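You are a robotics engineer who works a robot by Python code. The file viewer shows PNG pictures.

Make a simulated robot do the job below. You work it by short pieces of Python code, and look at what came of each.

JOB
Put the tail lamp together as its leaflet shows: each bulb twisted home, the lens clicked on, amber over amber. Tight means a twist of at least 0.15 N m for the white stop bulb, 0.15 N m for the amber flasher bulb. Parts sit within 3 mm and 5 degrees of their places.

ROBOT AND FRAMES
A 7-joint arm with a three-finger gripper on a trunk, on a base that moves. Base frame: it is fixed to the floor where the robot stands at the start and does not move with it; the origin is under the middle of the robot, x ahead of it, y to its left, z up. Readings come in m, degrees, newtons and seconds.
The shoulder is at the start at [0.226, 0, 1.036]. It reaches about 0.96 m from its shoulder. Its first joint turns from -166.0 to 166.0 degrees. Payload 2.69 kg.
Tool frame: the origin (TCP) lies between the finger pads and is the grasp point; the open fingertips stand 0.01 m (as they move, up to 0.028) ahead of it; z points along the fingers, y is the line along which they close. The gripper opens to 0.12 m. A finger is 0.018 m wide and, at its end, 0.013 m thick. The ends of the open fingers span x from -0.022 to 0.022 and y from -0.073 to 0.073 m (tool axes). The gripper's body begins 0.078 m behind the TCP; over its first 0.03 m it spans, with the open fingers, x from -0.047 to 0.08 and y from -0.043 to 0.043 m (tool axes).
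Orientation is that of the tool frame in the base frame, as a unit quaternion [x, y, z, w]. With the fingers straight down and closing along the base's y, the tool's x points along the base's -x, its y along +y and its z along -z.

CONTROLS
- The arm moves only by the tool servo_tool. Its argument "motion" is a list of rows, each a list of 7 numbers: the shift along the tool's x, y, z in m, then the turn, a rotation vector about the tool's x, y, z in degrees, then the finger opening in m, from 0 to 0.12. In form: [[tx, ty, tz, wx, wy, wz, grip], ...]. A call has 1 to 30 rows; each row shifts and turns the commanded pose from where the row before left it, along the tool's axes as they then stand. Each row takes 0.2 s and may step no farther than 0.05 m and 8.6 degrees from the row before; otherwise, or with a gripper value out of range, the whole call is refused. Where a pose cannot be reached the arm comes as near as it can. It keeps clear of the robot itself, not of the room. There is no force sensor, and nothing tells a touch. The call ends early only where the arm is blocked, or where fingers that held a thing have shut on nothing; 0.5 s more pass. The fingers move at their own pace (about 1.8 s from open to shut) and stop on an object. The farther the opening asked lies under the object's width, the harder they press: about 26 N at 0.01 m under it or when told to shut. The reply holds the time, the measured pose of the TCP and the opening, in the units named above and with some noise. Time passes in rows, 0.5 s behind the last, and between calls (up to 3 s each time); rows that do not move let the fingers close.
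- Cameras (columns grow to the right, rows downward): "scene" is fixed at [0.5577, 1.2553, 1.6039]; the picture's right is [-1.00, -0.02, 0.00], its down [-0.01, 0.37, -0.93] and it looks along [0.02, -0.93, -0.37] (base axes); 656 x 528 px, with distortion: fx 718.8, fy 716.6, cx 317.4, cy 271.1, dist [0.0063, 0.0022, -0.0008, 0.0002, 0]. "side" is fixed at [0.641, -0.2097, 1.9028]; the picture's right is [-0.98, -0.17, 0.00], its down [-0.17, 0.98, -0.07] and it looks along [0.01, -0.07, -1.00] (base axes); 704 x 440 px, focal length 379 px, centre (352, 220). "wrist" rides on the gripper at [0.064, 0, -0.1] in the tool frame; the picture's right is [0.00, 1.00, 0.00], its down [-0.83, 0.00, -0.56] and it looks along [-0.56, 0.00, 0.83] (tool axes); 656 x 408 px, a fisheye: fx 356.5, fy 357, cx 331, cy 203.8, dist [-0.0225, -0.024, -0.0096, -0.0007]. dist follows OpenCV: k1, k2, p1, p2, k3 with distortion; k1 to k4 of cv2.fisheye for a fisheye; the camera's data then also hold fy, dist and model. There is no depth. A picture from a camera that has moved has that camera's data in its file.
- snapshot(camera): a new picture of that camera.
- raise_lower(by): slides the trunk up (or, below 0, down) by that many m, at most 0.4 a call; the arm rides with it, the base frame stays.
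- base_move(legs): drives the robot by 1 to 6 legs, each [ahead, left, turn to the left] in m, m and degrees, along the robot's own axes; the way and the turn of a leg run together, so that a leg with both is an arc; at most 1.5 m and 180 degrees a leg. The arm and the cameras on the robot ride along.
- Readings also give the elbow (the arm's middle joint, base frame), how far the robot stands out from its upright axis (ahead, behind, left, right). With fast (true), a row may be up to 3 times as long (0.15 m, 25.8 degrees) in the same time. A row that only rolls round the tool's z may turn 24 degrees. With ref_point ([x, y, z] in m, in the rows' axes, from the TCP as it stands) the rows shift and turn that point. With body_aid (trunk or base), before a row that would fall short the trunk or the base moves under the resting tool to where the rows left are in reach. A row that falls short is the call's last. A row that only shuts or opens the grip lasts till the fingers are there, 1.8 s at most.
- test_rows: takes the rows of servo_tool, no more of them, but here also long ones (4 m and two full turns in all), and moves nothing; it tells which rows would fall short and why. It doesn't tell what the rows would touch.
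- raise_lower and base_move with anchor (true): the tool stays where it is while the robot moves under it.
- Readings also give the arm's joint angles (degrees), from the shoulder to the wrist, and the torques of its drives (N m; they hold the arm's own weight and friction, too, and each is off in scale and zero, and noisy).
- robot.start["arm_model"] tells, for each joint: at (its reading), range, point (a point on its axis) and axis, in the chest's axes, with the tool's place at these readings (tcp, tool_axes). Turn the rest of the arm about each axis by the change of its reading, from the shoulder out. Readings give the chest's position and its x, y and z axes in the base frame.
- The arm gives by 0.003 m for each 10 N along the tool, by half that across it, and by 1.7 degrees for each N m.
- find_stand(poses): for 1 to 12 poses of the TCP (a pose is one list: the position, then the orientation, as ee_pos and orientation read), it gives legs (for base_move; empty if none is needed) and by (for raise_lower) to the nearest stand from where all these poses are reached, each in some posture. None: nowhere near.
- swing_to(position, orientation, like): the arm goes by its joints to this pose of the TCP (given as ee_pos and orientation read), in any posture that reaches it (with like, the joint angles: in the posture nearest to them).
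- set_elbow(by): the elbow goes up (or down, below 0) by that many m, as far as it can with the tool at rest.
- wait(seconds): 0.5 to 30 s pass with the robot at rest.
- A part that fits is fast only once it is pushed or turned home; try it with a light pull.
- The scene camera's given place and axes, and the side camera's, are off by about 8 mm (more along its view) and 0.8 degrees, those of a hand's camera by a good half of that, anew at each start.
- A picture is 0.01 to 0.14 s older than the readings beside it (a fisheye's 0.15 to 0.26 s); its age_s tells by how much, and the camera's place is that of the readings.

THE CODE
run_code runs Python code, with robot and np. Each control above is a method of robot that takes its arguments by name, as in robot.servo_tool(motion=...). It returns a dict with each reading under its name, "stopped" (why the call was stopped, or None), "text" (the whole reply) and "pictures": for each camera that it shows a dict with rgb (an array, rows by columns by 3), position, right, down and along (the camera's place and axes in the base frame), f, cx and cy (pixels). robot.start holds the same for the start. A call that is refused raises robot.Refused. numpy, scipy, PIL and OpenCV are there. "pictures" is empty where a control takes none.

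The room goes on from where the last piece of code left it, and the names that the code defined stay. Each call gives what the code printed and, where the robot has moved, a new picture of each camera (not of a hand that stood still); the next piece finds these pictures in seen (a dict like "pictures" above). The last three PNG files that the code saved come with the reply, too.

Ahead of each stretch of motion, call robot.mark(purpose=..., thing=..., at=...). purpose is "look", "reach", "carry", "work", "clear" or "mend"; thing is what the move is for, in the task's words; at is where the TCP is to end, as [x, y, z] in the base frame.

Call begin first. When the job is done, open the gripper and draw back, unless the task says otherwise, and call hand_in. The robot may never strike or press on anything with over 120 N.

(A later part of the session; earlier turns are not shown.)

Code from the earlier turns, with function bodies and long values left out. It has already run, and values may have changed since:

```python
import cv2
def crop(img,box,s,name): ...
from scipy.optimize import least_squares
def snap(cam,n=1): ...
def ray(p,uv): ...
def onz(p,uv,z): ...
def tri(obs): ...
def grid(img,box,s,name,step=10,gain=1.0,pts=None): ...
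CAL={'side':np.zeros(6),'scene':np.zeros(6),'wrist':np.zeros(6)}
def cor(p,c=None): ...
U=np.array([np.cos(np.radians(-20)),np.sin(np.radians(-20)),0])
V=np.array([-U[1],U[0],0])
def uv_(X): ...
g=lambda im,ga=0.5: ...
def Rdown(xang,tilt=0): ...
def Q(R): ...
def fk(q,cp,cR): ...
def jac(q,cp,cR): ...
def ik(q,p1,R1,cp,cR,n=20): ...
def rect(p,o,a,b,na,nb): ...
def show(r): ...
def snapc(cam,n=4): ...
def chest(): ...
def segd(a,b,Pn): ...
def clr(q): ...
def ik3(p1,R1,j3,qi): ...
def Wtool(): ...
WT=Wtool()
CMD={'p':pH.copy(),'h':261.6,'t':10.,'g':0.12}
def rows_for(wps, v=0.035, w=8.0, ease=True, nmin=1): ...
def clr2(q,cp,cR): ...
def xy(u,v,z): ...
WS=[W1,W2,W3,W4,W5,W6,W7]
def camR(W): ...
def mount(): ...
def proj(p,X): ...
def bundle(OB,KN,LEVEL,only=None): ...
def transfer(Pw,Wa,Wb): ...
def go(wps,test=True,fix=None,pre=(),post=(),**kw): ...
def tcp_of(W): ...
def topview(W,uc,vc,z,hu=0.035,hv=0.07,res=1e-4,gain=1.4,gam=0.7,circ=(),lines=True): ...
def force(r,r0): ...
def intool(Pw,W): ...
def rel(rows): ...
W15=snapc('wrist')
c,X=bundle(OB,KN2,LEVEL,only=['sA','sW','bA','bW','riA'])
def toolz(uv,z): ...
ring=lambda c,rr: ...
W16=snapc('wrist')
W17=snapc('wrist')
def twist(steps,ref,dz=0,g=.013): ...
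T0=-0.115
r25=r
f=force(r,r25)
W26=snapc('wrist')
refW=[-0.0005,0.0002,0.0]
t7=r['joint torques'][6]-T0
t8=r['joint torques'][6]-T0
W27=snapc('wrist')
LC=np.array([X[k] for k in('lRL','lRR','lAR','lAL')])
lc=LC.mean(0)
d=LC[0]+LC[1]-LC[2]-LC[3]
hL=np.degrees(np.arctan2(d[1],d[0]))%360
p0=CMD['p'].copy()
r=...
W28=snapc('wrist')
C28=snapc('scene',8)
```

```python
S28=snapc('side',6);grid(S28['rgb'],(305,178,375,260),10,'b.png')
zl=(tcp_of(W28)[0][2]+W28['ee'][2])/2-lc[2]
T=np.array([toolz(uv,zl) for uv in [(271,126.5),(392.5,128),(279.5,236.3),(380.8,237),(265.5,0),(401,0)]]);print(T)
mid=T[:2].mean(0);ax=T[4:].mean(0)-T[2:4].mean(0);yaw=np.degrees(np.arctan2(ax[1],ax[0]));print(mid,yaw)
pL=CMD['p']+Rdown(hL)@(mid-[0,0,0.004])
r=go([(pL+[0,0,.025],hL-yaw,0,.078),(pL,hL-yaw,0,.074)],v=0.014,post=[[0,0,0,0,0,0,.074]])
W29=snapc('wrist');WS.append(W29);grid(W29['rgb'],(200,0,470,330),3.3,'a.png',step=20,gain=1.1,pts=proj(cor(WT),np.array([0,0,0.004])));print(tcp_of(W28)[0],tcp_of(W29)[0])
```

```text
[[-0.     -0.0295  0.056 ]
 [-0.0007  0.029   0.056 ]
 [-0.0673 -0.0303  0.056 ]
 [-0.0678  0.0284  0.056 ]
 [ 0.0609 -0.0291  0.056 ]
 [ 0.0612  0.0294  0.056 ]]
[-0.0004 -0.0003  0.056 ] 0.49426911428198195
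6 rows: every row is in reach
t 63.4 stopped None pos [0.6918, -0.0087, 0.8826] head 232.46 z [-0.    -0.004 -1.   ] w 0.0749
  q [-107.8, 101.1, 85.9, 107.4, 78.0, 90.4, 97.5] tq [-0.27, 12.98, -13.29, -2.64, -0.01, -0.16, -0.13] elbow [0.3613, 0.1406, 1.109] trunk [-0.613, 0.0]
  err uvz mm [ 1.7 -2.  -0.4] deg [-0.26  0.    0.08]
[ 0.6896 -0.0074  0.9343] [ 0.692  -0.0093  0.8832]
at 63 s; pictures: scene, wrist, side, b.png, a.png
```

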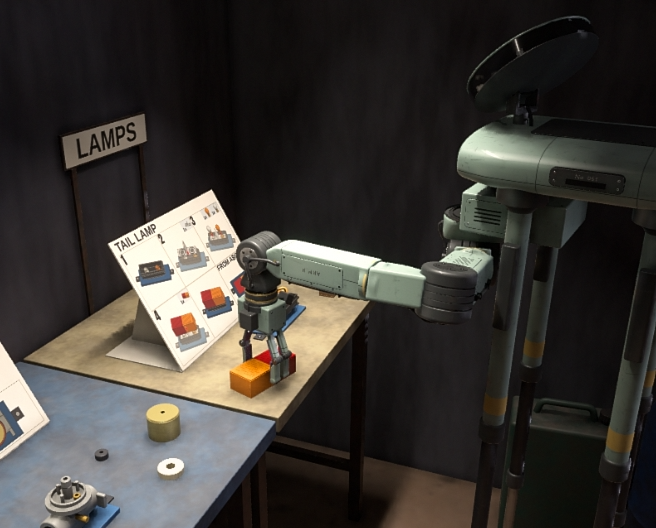

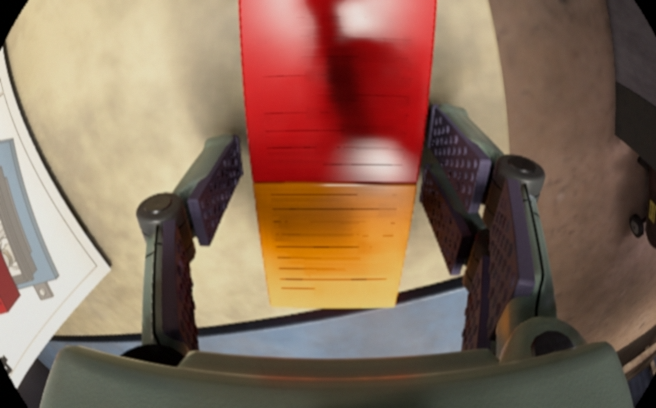

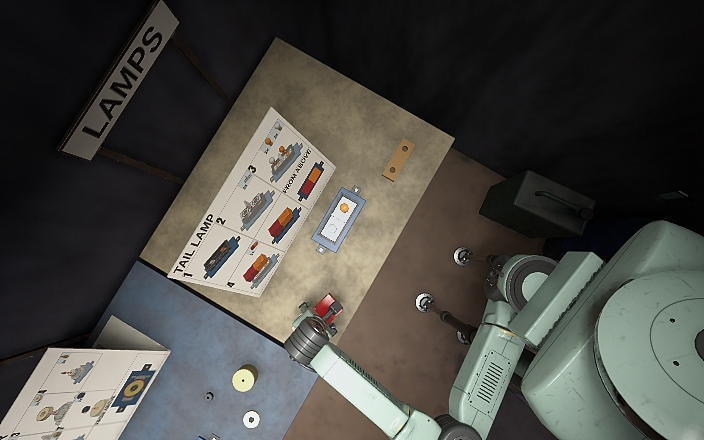

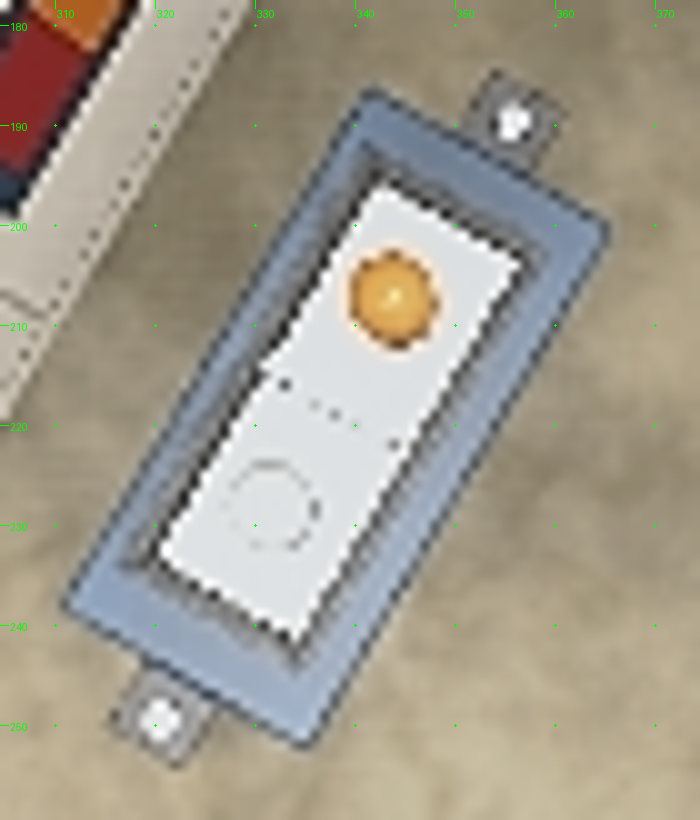

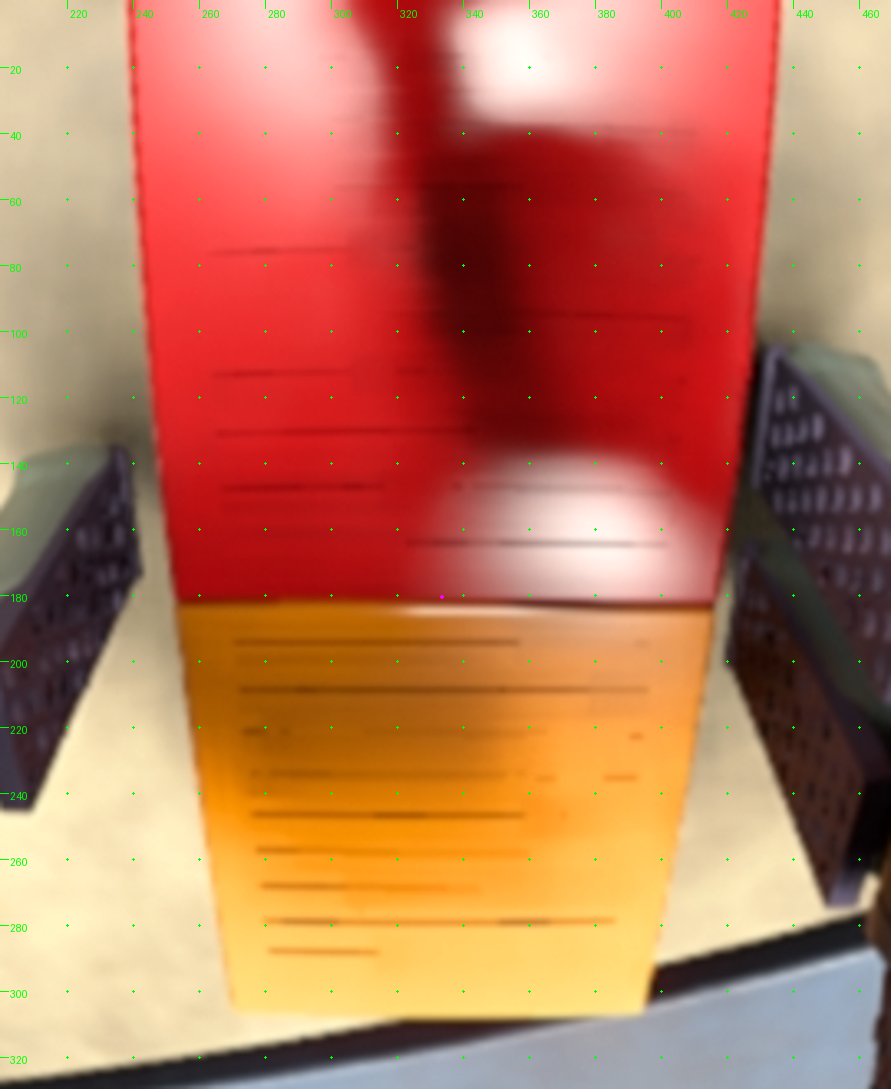

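```python
r=rel([[-0.0003,0.0003,0,0,0,0,.064],[0,0,0,0,0,0,.044]])
W30=snapc('wrist');WS.append(W30)
CMD['p']=CMD['p']+xy(0.0011,-0.0017,0)
hc=(X['sA']+X['sW'])/2
if 0.052<r['width']<0.061:
    robot.mark(purpose='carry',thing='lens',at=[float(hc[0]),float(hc[1]),0.921])
    p0=CMD['p'].copy();h0=CMD['h'];ph=hc+0.0004*V
    r=go([(p0+[0,0,.035],h0+3,0,.044),(np.r_[(p0*.7+ph*.3)[:2],0.985],320,0,.044),(np.r_[(p0*.02+ph*.98)[:2],0.985],424,0,.044),(np.r_[ph[:2],0.965],430.1,0,.044),(np.r_[ph[:2],0.938],430.1,0,.044)],v=0.022,w=8.4)
    W31=snapc('wrist');WS.append(W31);C31=snapc('scene',8);S31=snapc('side',8)
    grid(C31['rgb'],(240,255,315,345),11,'a.png',gain=1.5);grid(S31['rgb'],(300,178,375,260),11,'b.png');print(tcp_of(W31)[0])
```

```text
t 64.8 stopped None pos [0.6918, -0.0086, 0.8824] head 232.46 z [-0.003 -0.004 -1.   ] w 0.0582
  q [-107.9, 101.1, 85.9, 107.4, 78.0, 90.4, 97.5] tq [0.37, 13.5, -13.83, -2.72, -0.12, -0.09, -0.11] elbow [0.3625, 0.1415, 1.1087] trunk [-0.613, 0.0]
  err uvz mm [ 1.8 -2.3 -0.6] cmd h 232.38062304151535
28 rows: every row is in reach
t 70.8 stopped None pos [0.6833, -0.2781, 0.9375] head 69.8 z [ 0.    -0.007 -1.   ] w 0.0582
  q [-78.8, 109.7, 81.7, 112.5, 68.6, 89.3, -134.9] tq [-0.12, 11.78, -13.55, -4.39, -0.06, -0.21, -0.05] elbow [0.5013, 0.0332, 1.1605] trunk [-0.613, 0.0]
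  err uvz mm [-1.2  0.4 -0.5] deg [-0.41 -0.01 -0.3 ]
[ 0.685  -0.278   0.9378]
at 71 s; pictures: scene, wrist, side, a.png, b.png
```

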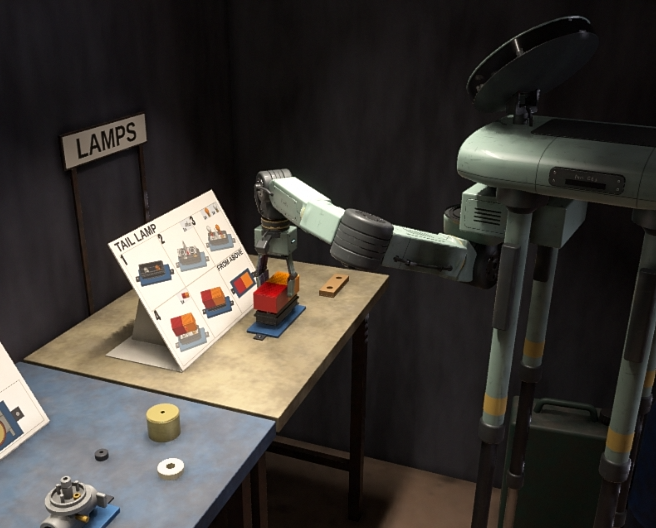

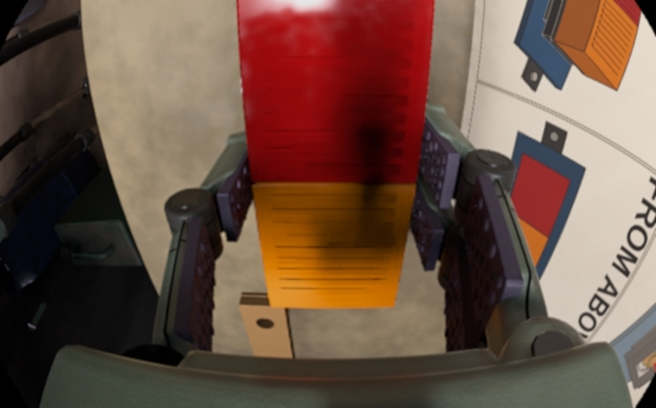

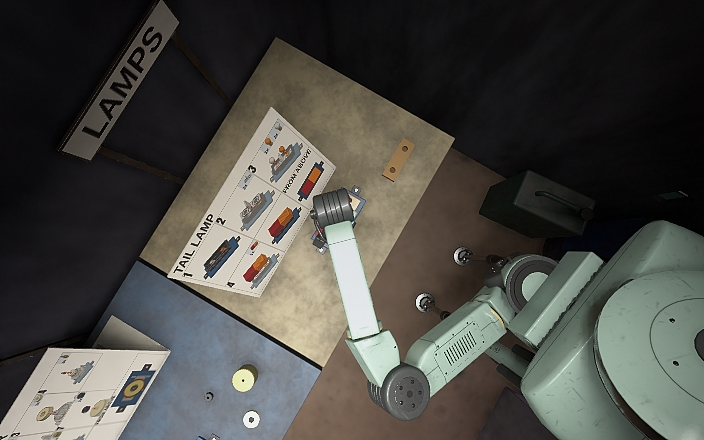

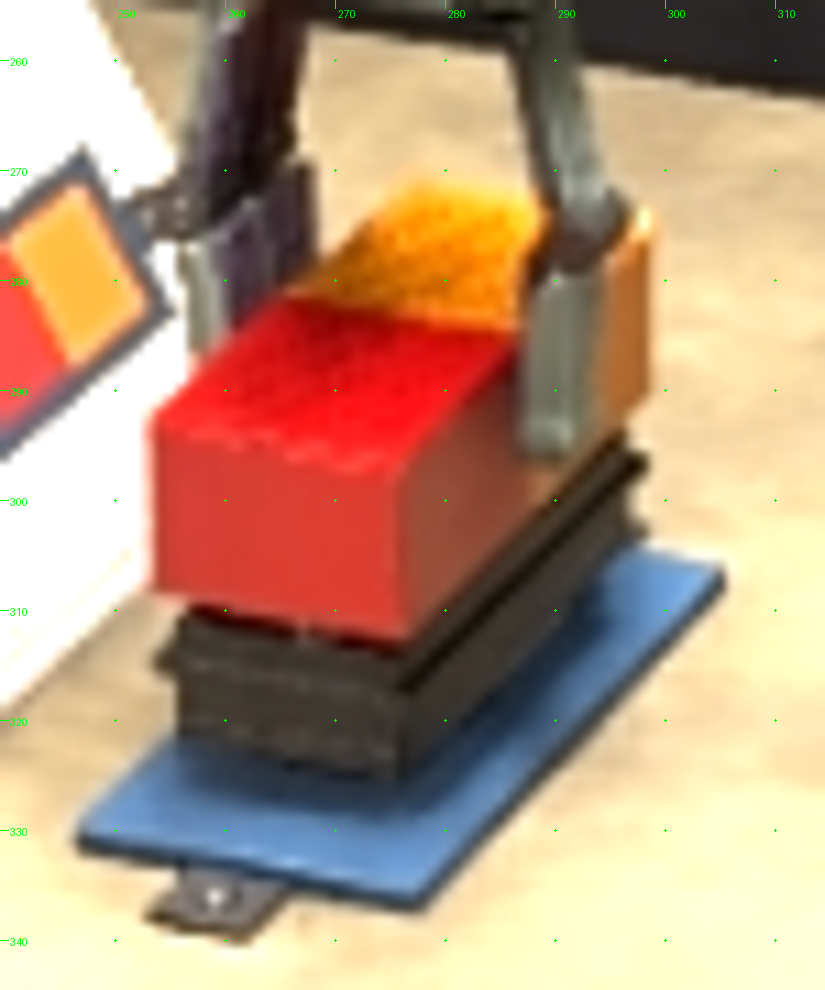

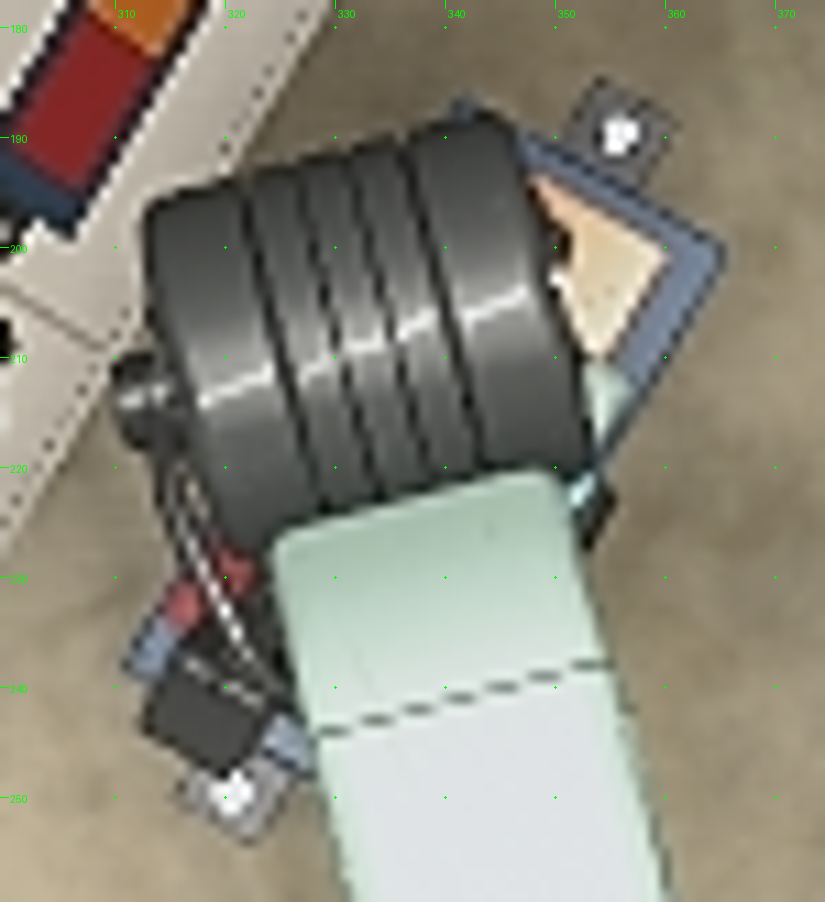

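```python
def rays(p,uv):
    K=np.array([[p['f'],0,p['cx']],[0,p['fy'],p['cy']],[0,0,1.]]);n=cv2.fisheye.undistortPoints(np.array(uv,float).reshape(-1,1,2),K,np.array(p['dist']))[:,0]
    return n[:,:1]*p['right']+n[:,1:]*p['down']+p['along']
nL=np.cross(X['lf2']-X['lf1'],X['lf3']-X['lf1']);nL/=np.linalg.norm(nL)
PL={'leaf':(nL,nL@X['lf1']),'table':(np.array([0,0,1.]),0.835),'hold':(np.array([0,0,1.]),0.85),'can':(np.array([0,0,1.]),0.45),'floor':(np.array([0,0,1.]),0.05)}
def hit(p,uv,pl):
    d=rays(p,uv);n,c=PL[pl];return p['position']+d*((c-n@p['position'])/(d@n))[:,None]
def gray(W): return np.log(W['fl'].mean(2)+8).astype(np.float32)
def match(Wa,Wb,pts,h=11,s=7):
    a,b=cor(Wa),cor(Wb);ga,gb=gray(Wa),gray(Wb);out=[]
    for (u,v),pl in pts:
        uu,vv=np.meshgrid(np.arange(u-h,u+h+.01,.25),np.arange(v-h,v+h+.01,.25));m=proj(a,hit(b,np.stack([uu.ravel(),vv.ravel()],1),pl)).reshape(*uu.shape,2).astype(np.float32)
        t=cv2.remap(ga,m[...,0],m[...,1],cv2.INTER_CUBIC)
        uu,vv=np.meshgrid(np.arange(u-h-s,u+h+s+.01,.25),np.arange(v-h-s,v+h+s+.01,.25));im=cv2.remap(gb,uu.astype(np.float32),vv.astype(np.float32),cv2.INTER_CUBIC)
        cc=cv2.matchTemplate(im,t,cv2.TM_CCOEFF_NORMED);j,i=np.unravel_index(cc.argmax(),cc.shape);du,dv=i/4-s,j/4-s
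        out.append((hit(b,[(u,v)],pl)[0],np.array([u+du,v+dv]),cc.max(),pl));print(pl,(u,v),du,dv,round(float(cc.max()),2),end=' | ')
    print();return out
pts=[((533,76),'leaf'),((554,137),'leaf'),((522,135),'leaf'),((583,168),'leaf'),((480,82),'leaf'),((632,218),'leaf'),((620,245),'leaf'),((604,285),'leaf'),((617,339),'leaf'),((562,86),'leaf'),((520,42),'leaf'),((264,324),'hold'),((250,298),'hold'),((70,257),'can'),((135,262),'can')]
grid(W31['rgb'],(220,0,450,330),3.3,'a.png',step=20)
res={}
for nm,Wa in (('16',W16),('17',W17)):
    M=[m for m in match(Wa,W31,pts) if m[2]>0.9]
    def f(x):
        p=cor(W31,CAL['wrist']+x);return np.r_[np.concatenate([(proj(p,m[0])[0]-m[1])/(.35 if m[3]=='leaf' else .6) for m in M]),x[:3]/.0015,x[3:]/np.radians(.2)]
    s=least_squares(f,np.zeros(6),loss='soft_l1',x_scale=.001);res[nm]=s.x;print(nm,s.x[:3],np.degrees(s.x[3:]),s.cost,np.sqrt(np.diag(np.linalg.inv(s.jac.T@s.jac))))
topview(W16,0.7385,-0.0283,0.8823,hu=0.045,hv=0.075,gain=1.5).save('b.png')
topview(W17,0.7385,-0.0283,0.8823,hu=0.045,hv=0.075,gain=1.5).save('c.png')
```

```text
leaf (533, 76) -1.75 -2.5 1.0 | leaf (554, 137) -1.75 -2.25 1.0 | leaf (522, 135) -1.5 -2.0 1.0 | leaf (583, 168) -1.5 -2.25 1.0 | leaf (480, 82) -1.5 -2.25 0.98 | leaf (632, 218) 5.5 -7.0 0.53 | leaf (620, 245) -1.5 -1.75 0.66 | leaf (604, 285) -1.25 -1.5 0.99 | leaf (617, 339) 6.5 -7.0 0.35 | leaf (562, 86) -1.75 -2.5 1.0 | leaf (520, 42) -7.0 -7.0 1.0 | hold (264, 324) 7.0 0.75 0.52 | hold (250, 298) -7.0 -7.0 0.45 | can (70, 257) 0.25 -2.0 0.89 | can (135, 262) 1.25 -2.0 0.99 | 
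16 [ 0.0019  0.0004 -0.0003] [-0.2553 -0.2473 -0.0158] 28.333485551003147 [0.0004 0.0007 0.0003 0.0027 0.0021 0.0024]
leaf (533, 76) -3.0 -1.75 0.99 | leaf (554, 137) -3.0 -2.5 0.99 | leaf (522, 135) -2.5 -2.5 1.0 | leaf (583, 168) -3.5 -3.25 1.0 | leaf (480, 82) -2.0 -1.5 0.95 | leaf (632, 218) -7.0 -7.0 1.0 | leaf (620, 245) 1.5 5.75 0.47 | leaf (604, 285) -2.75 -4.75 0.95 | leaf (617, 339) 7.0 -1.75 0.4 | leaf (562, 86) -3.5 -2.25 1.0 | leaf (520, 42) 7.0 1.5 0.36 | hold (264, 324) 5.75 -0.75 0.63 | hold (250, 298) -7.0 -6.5 0.58 | can (70, 257) -0.5 -0.75 0.82 | can (135, 262) 7.0 -7.0 0.92 | 
17 [ 0.0018  0.001  -0.0052] [-0.3739 -0.8087  0.0232] 33.584369168345155 [0.0011 0.0009 0.0009 0.004  0.0069 0.0028]
at 71 s; pictures: a.png, b.png, c.png
```

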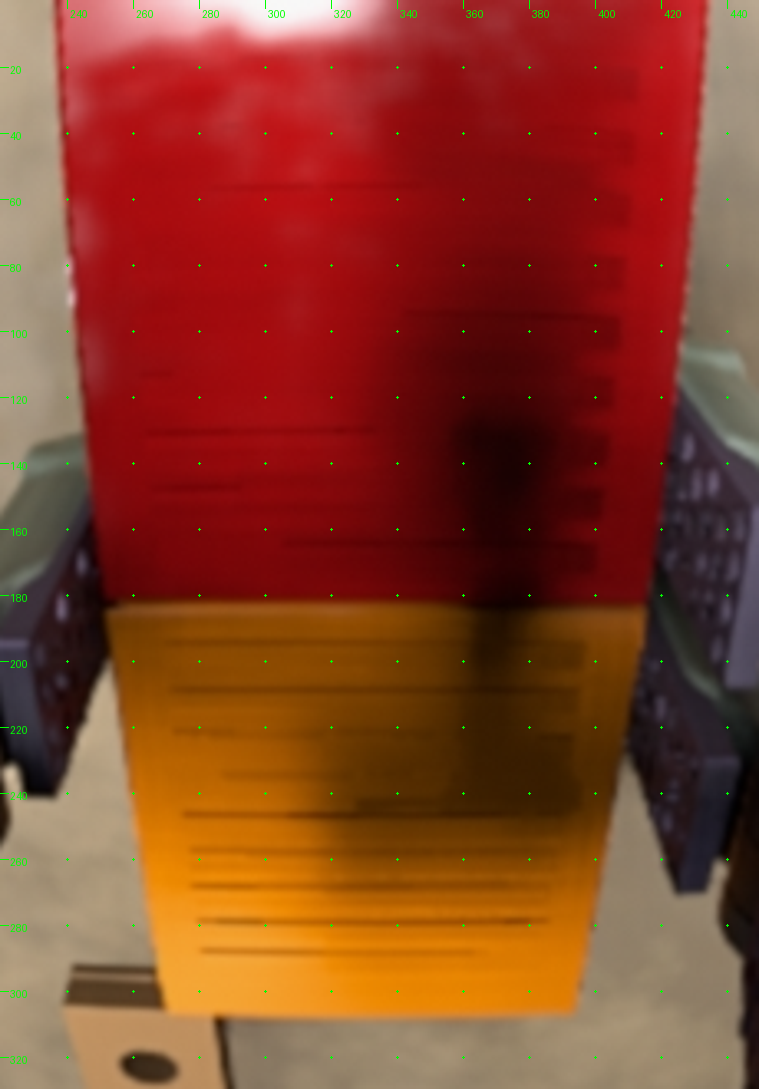

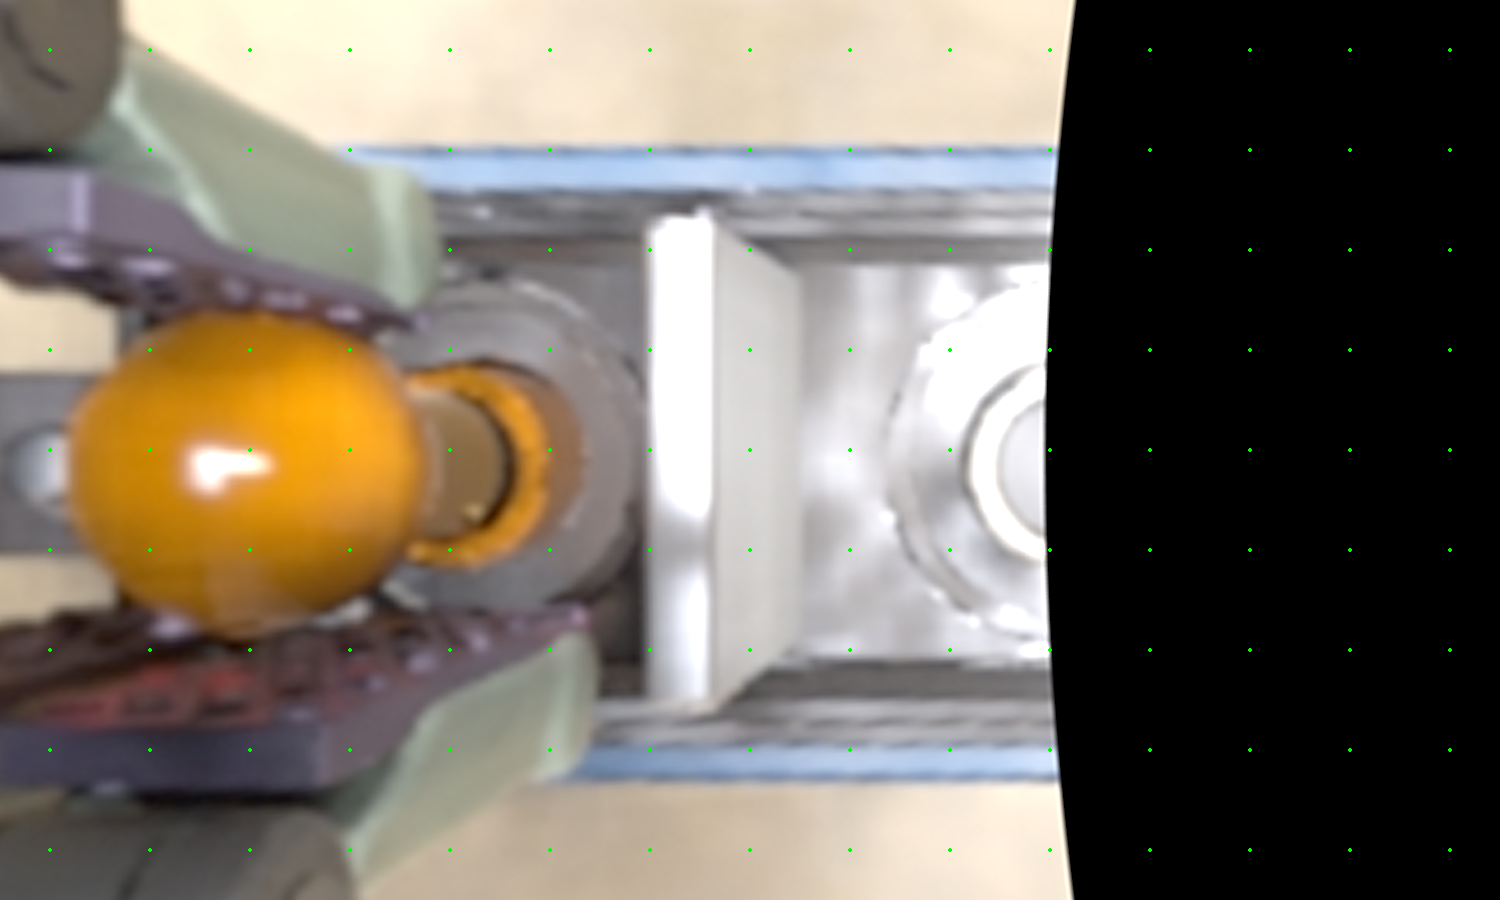

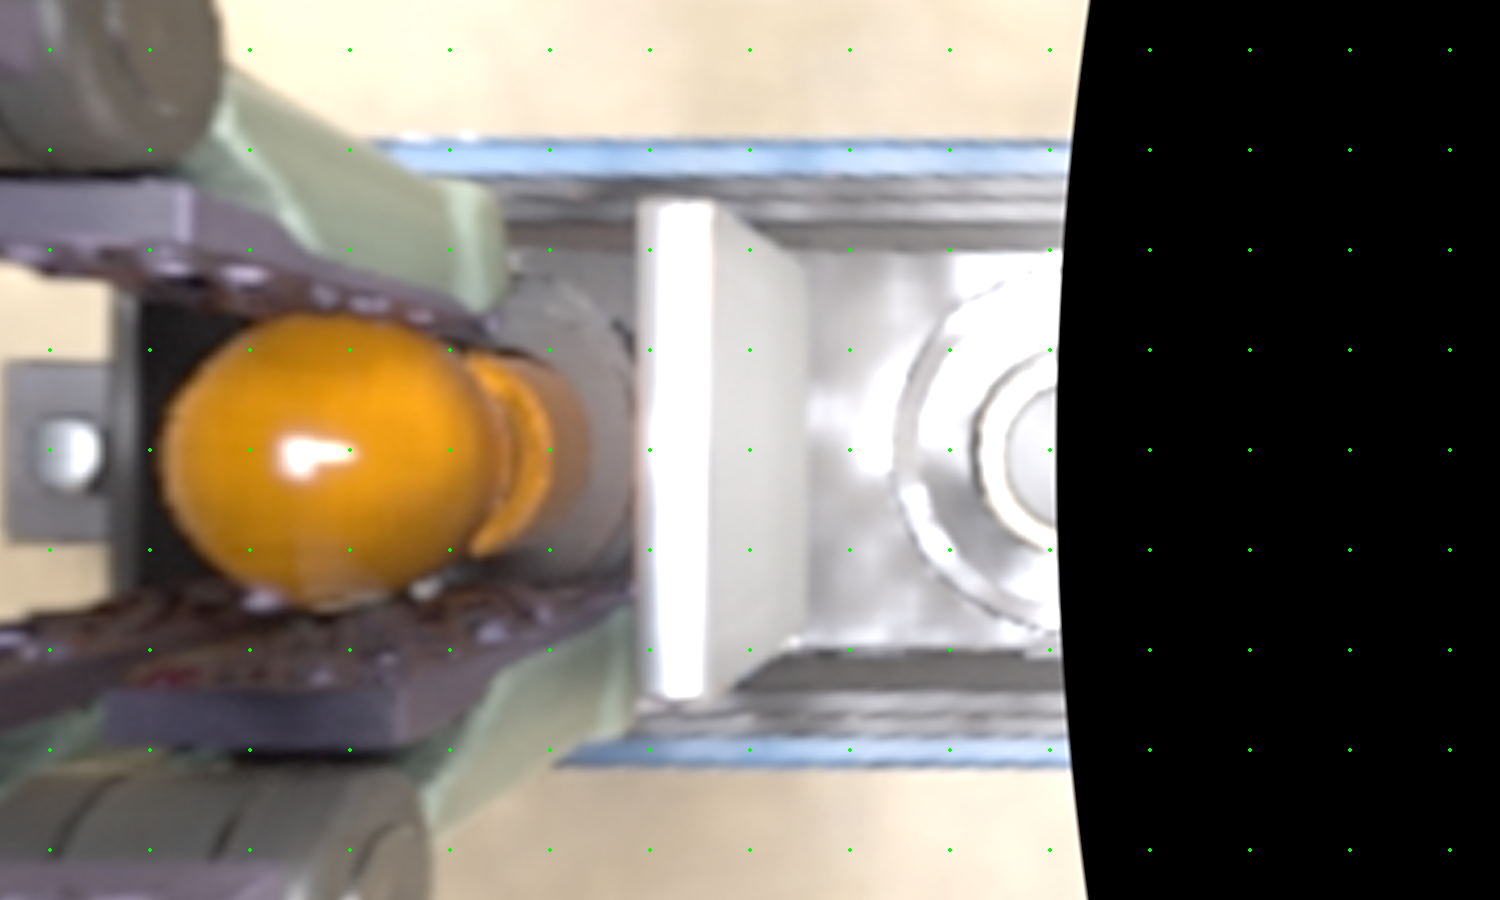

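```python
LU=[(251.5,182),(415.3,183),(269,306.7),(394.5,307.3),(236,0),(434.5,0)]
T=np.array([toolz(uv,0.0043) for uv in LU]);print(T)
mid=T[:2].mean(0);ax=T[4:].mean(0)-T[2:4].mean(0);ax/=np.linalg.norm(ax);print(mid,ax)
def lenspose(p):
    B=transfer(np.array([mid+[0,0,.043],mid+[0,0,.043]+ax*.066,mid+[0,0,.043]-ax*.066]),cor(WT),p);return np.array([uv_(b) for b in B])
print('by readings',lenspose(cor(W31)))
pts2=[p for p in pts if p[0] in [(533,76),(554,137),(522,135),(583,168),(480,82),(604,285),(562,86),(135,262)]]
for nm,Wa in (('15',W15),('16',W16),('17',W17)):
    M=[m for m,p in zip(match(Wa,W31,pts2),pts2) if m[2]>0.94 and np.abs(m[1]-p[0]).max()<6]
    def f(x):
        p=cor(W31,CAL['wrist']+x);return np.r_[np.concatenate([(proj(p,m[0])[0]-m[1])/(.35 if m[3]=='leaf' else 1) for m in M]),x[:3]/.001,x[3:]/np.radians(.15)]
    s=least_squares(f,np.zeros(6),loss='soft_l1',x_scale=.001);print(nm,s.x[:3],np.degrees(s.x[3:]),s.cost);print(lenspose(cor(W31,CAL['wrist']+s.x)))
print('W15 socket',uv_(onz(cor(W15),(331.6,110.7),X['sA'][2])))
print('side corner',uv_(onz(cor(S31),(360.6,200.6),0.9335)))
def box(c,hu,hv,z): return np.array([xy(c[0]+a*hu,c[1]+b*hv,z) for a in(-1,1) for b in (-1,1)])
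hcu=uv_(hc)
grid(C31['rgb'],(245,265,305,330),15,'a.png',gain=1.8,pts=proj(cor(C31),np.r_[box(hcu,.029,.067,.9335),box(hcu,.029,.067,.8905),box(hcu,.029,.067,.8765)]));print(hcu)
```

```text
[[-0.0007 -0.0291  0.0043]
 [-0.001   0.0292  0.0043]
 [-0.0685 -0.03    0.0043]
 [-0.0691  0.0295  0.0043]
 [ 0.0621 -0.029   0.0043]
 [ 0.0626  0.0296  0.0043]]
[-0.0009  0.      0.0043] [1.     0.0042 0.    ]
by readings [[ 0.7387 -0.0278  0.8903]
 [ 0.7392  0.0382  0.8898]
 [ 0.7382 -0.0938  0.8908]]
leaf (533, 76) -2.5 -0.5 0.92 | leaf (554, 137) -3.25 -1.25 1.0 | leaf (522, 135) -2.75 -1.25 1.0 | leaf (583, 168) -3.75 -1.5 1.0 | leaf (480, 82) -1.75 -0.75 0.98 | leaf (604, 285) -3.75 -2.25 0.99 | leaf (562, 86) -3.0 -0.5 1.0 | can (135, 262) -6.25 -3.5 0.6 | 
15 [ 0.0002  0.0008 -0.0026] [-0.2291  0.0591 -0.1919] 4.517042619004232
[[ 0.739  -0.0276  0.8931]
 [ 0.7393  0.0384  0.8924]
 [ 0.7387 -0.0936  0.8939]]
leaf (533, 76) -1.75 -2.5 1.0 | leaf (554, 137) -1.75 -2.25 1.0 | leaf (522, 135) -1.5 -2.0 1.0 | leaf (583, 168) -1.5 -2.25 1.0 | leaf (480, 82) -1.5 -2.25 0.98 | leaf (604, 285) -1.25 -1.5 0.99 | leaf (562, 86) -1.75 -2.5 1.0 | can (135, 262) 1.25 -2.0 0.99 | 
16 [ 0.0013  0.0007 -0.0001] [-0.1692 -0.0717 -0.0546] 2.981114998829751
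[[ 0.7398 -0.0288  0.891 ]
 [ 0.7403  0.0372  0.8903]
 [ 0.7393 -0.0948  0.8918]]
leaf (533, 76) -3.0 -1.75 0.99 | leaf (554, 137) -3.0 -2.5 0.99 | leaf (522, 135) -2.5 -2.5 1.0 | leaf (583, 168) -3.5 -3.25 1.0 | leaf (480, 82) -2.0 -1.5 0.95 | leaf (604, 285) -2.75 -4.75 0.95 | leaf (562, 86) -3.5 -2.25 1.0 | can (135, 262) 7.0 -7.0 0.92 | 
17 [-0.0002  0.0017 -0.003 ] [-0.073   0.0263  0.0393] 4.233714627496752
[[ 0.7385 -0.0277  0.8938]
 [ 0.739   0.0383  0.8932]
 [ 0.738  -0.0937  0.8944]]
W15 socket [ 0.7394 -0.0605  0.8787]
side corner [ 0.7076 -0.0943  0.9335]
[ 0.7385 -0.0284  0.8788]
at 71 s; pictures: a.png
```

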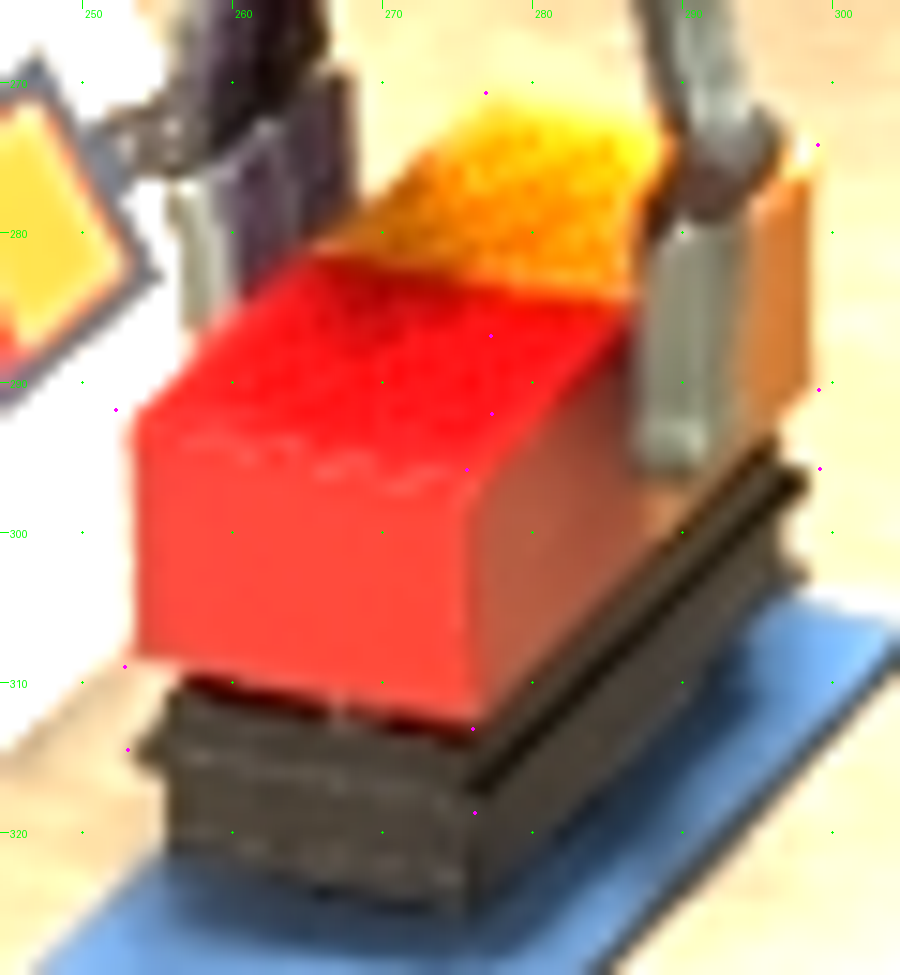

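```python
r31=r
r=go([(CMD['p']+xy(0.0003,-0.0005,-0.003),430.1,0,.044),(CMD['p']+xy(0.0003,-0.0005,-0.0125),430.1,0,.044)],fix=0.42*U+np.array([0,0,0.4]),v=0.0035)
print(force(r,r31))
W32=snapc('wrist');C32=snapc('scene',8);print(tcp_of(W32)[0])
grid(C32['rgb'],(245,265,305,330),15,'a.png',gain=1.8,pts=proj(cor(C31),box(hcu,.029,.067,.8765)))
```

```text
5 rows: every row is in reach
t 72.1 stopped None pos [0.6839, -0.2801, 0.9257] head 70.37 z [ 0.001 -0.002 -1.   ] w 0.0582
  q [-78.4, 109.3, 83.2, 113.1, 69.7, 88.4, -135.9] tq [0.08, 11.97, -12.85, -4.23, 0.02, -0.15, -0.17] elbow [0.5042, 0.0365, 1.1594] trunk [-0.613, 0.0]
  err uvz mm [-0.3 -0.8  0.2] deg [-0.09 -0.07  0.27]
[-0.  -0.1  1.2]
[ 0.684  -0.2782  0.9272]
at 72 s; pictures: scene, wrist, side, a.png
```

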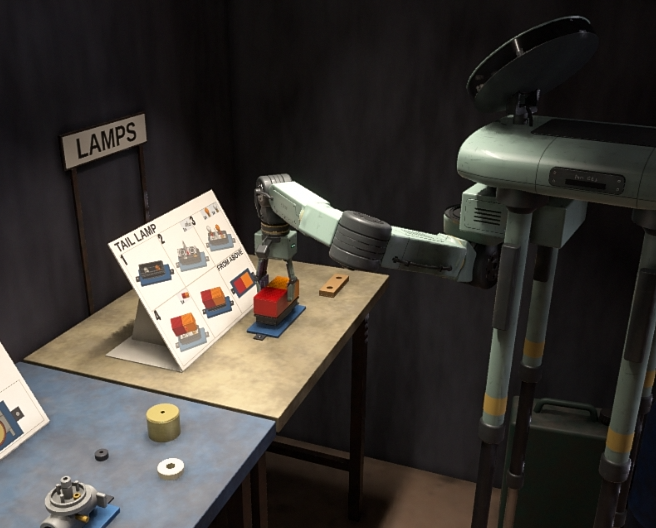

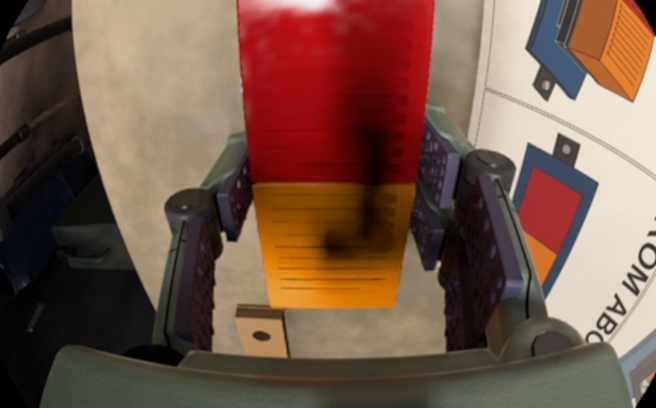

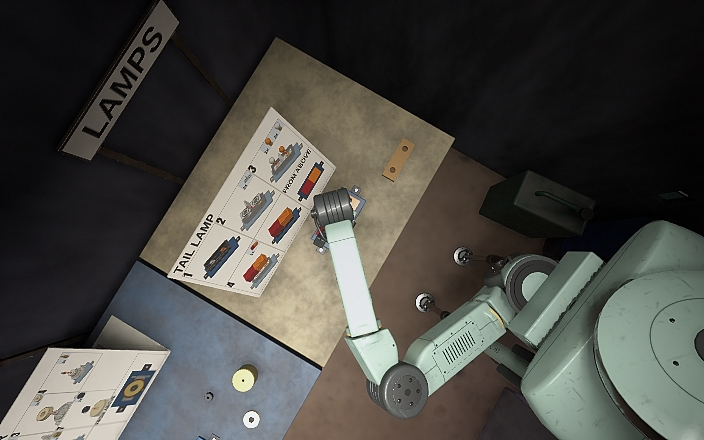

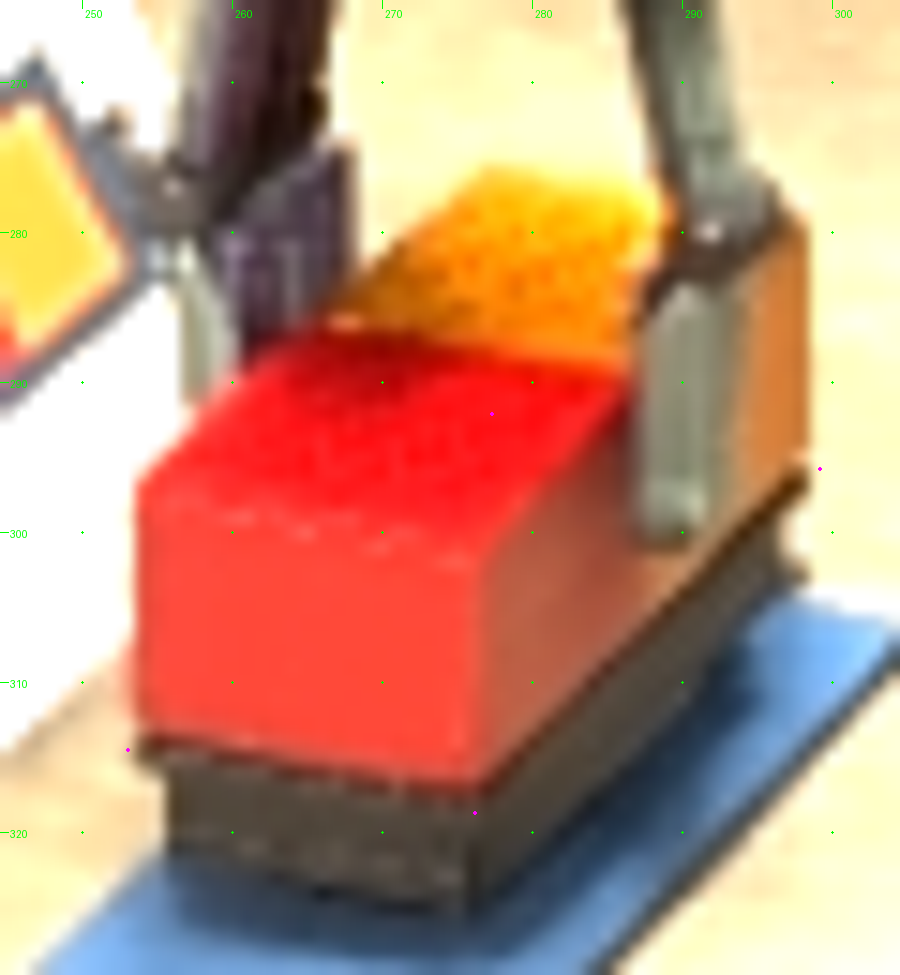

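```python
robot.mark(purpose='work',thing='lens',at=[float(hc[0]),float(hc[1]),0.922])
r=rel([[0,0,0.003,0,0,0,.044]]*3);print(force(r,r31))
W33=snapc('wrist');C33=snapc('scene',8);print(tcp_of(W33)[0])
grid(C33['rgb'],(245,265,305,330),15,'a.png',gain=1.8,pts=proj(cor(C31),box(hcu,.029,.067,.8765)))
grid(W33['rgb'],(220,150,450,330),4,'b.png',step=20,pts=LU)
```

```text
t 72.9 stopped None pos [0.685, -0.2805, 0.9241] head 70.37 z [ 0.  0. -1.] w 0.0582
  q [-78.1, 109.2, 83.7, 113.0, 69.9, 88.2, -135.9] tq [-0.93, 8.82, -4.44, -1.62, 0.25, 0.05, -0.13] elbow [0.5061, 0.0359, 1.1581] trunk [-0.613, 0.0]
  err uvz mm [ 0.9 -0.8  7.6] cmd h 430.1
[ 0.4 -3.1 21.2]
[ 0.685  -0.28    0.9233]
at 73 s; pictures: scene, wrist, side, a.png, b.png
```

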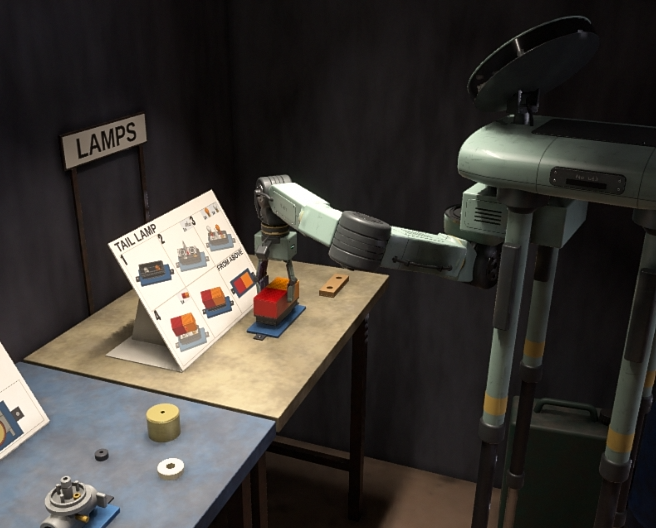

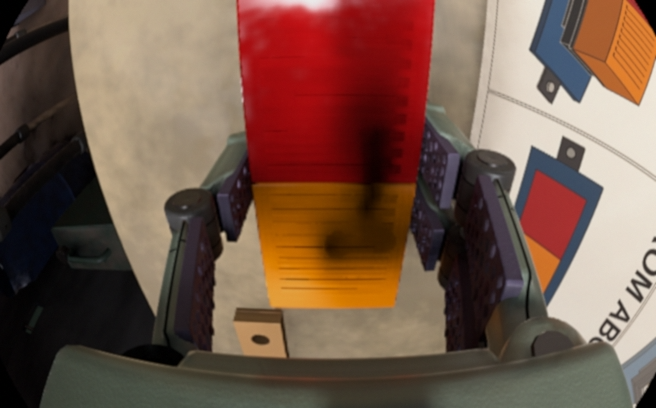

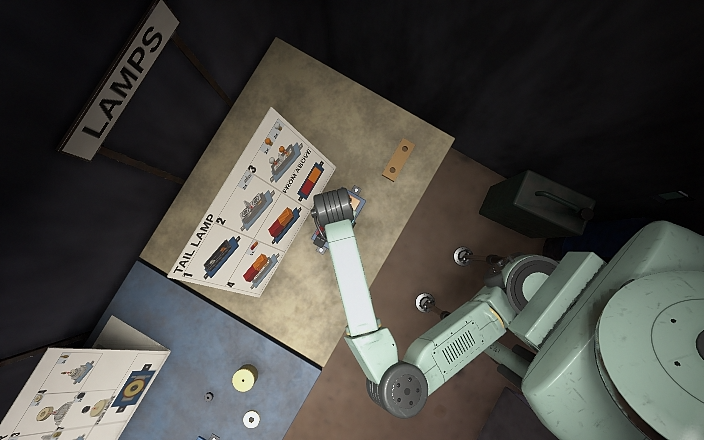

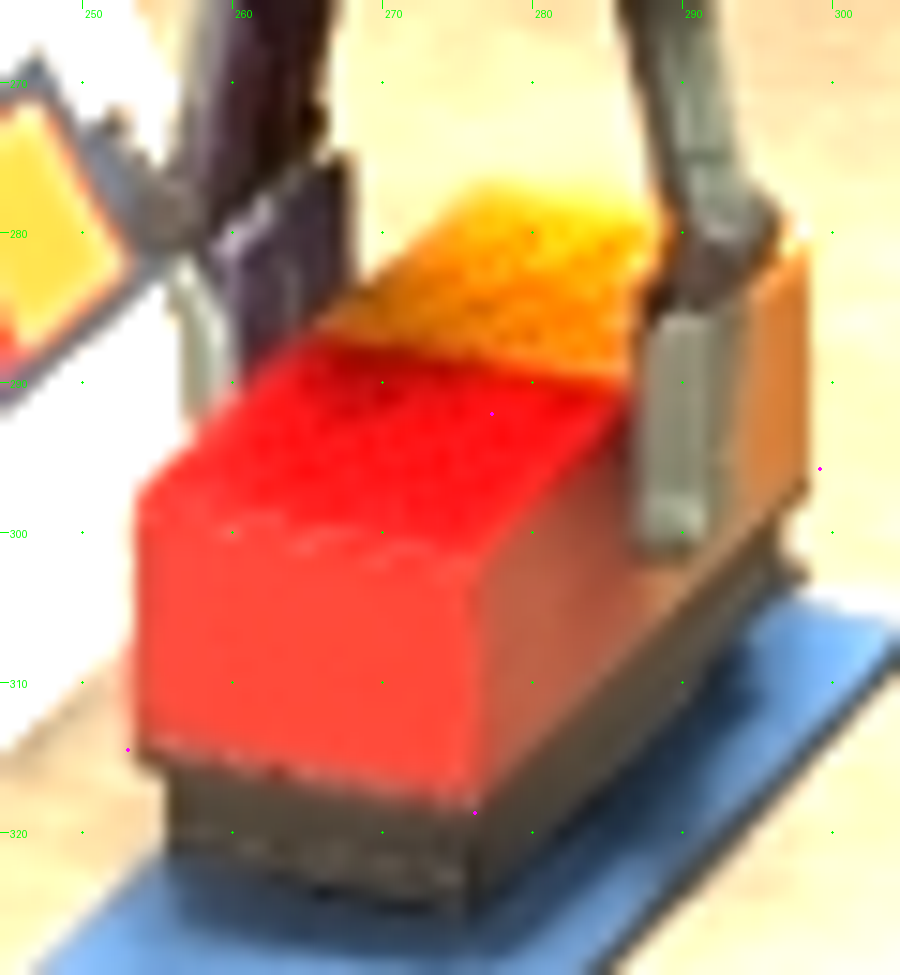

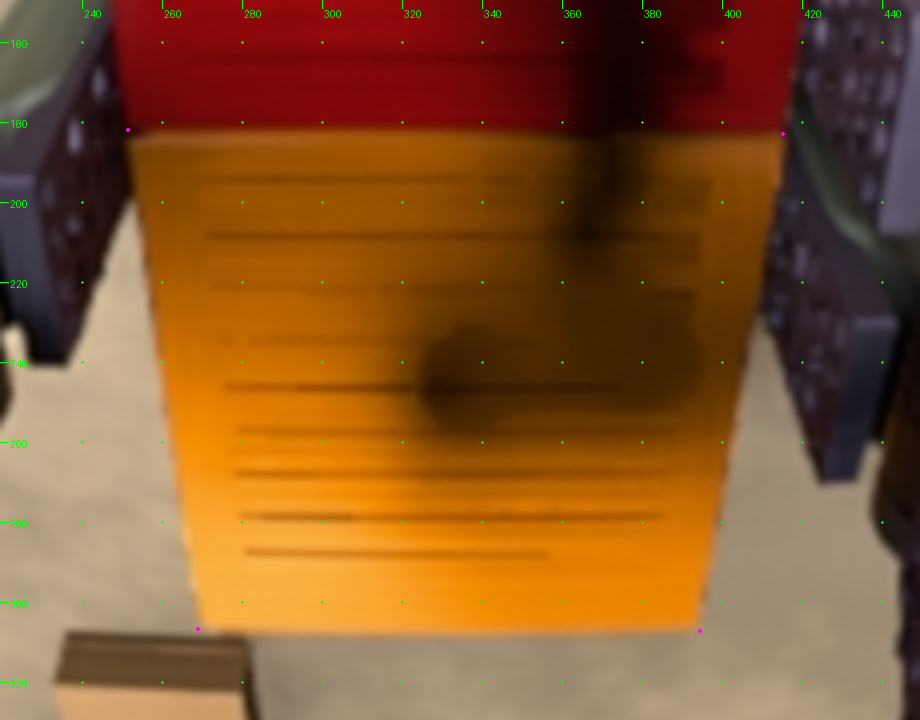

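```python
r=rel([[0,0,-0.004,0,0,0,.044],[0,0,-0.0035,0,0,0,.044],[0,0,-0.002,0,0,0,.044]]);print(force(r,r31))
W34=snapc('wrist');C34=snapc('scene',8);print(tcp_of(W34)[0])
grid(C34['rgb'],(245,265,305,330),12,'a.png',gain=1.8,pts=proj(cor(C31),box(hcu,.029,.067,.8765)))
```

```text
t 73.7 stopped None pos [0.685, -0.2805, 0.9241] head 70.37 z [ 0.003 -0.    -1.   ] w 0.0582
  q [-78.3, 109.3, 83.5, 113.2, 69.8, 88.2, -135.9] tq [-1.57, 13.83, -16.02, -5.44, 0.11, 0.65, -0.11] elbow [0.5054, 0.0328, 1.1589] trunk [-0.613, 0.0]
  err uvz mm [ 0.9 -0.8 -1.9] cmd h 430.1
[ 1.1 -3.4 -8.9]
[ 0.685  -0.2799  0.9233]
at 74 s; pictures: scene, wrist, side, a.png
```

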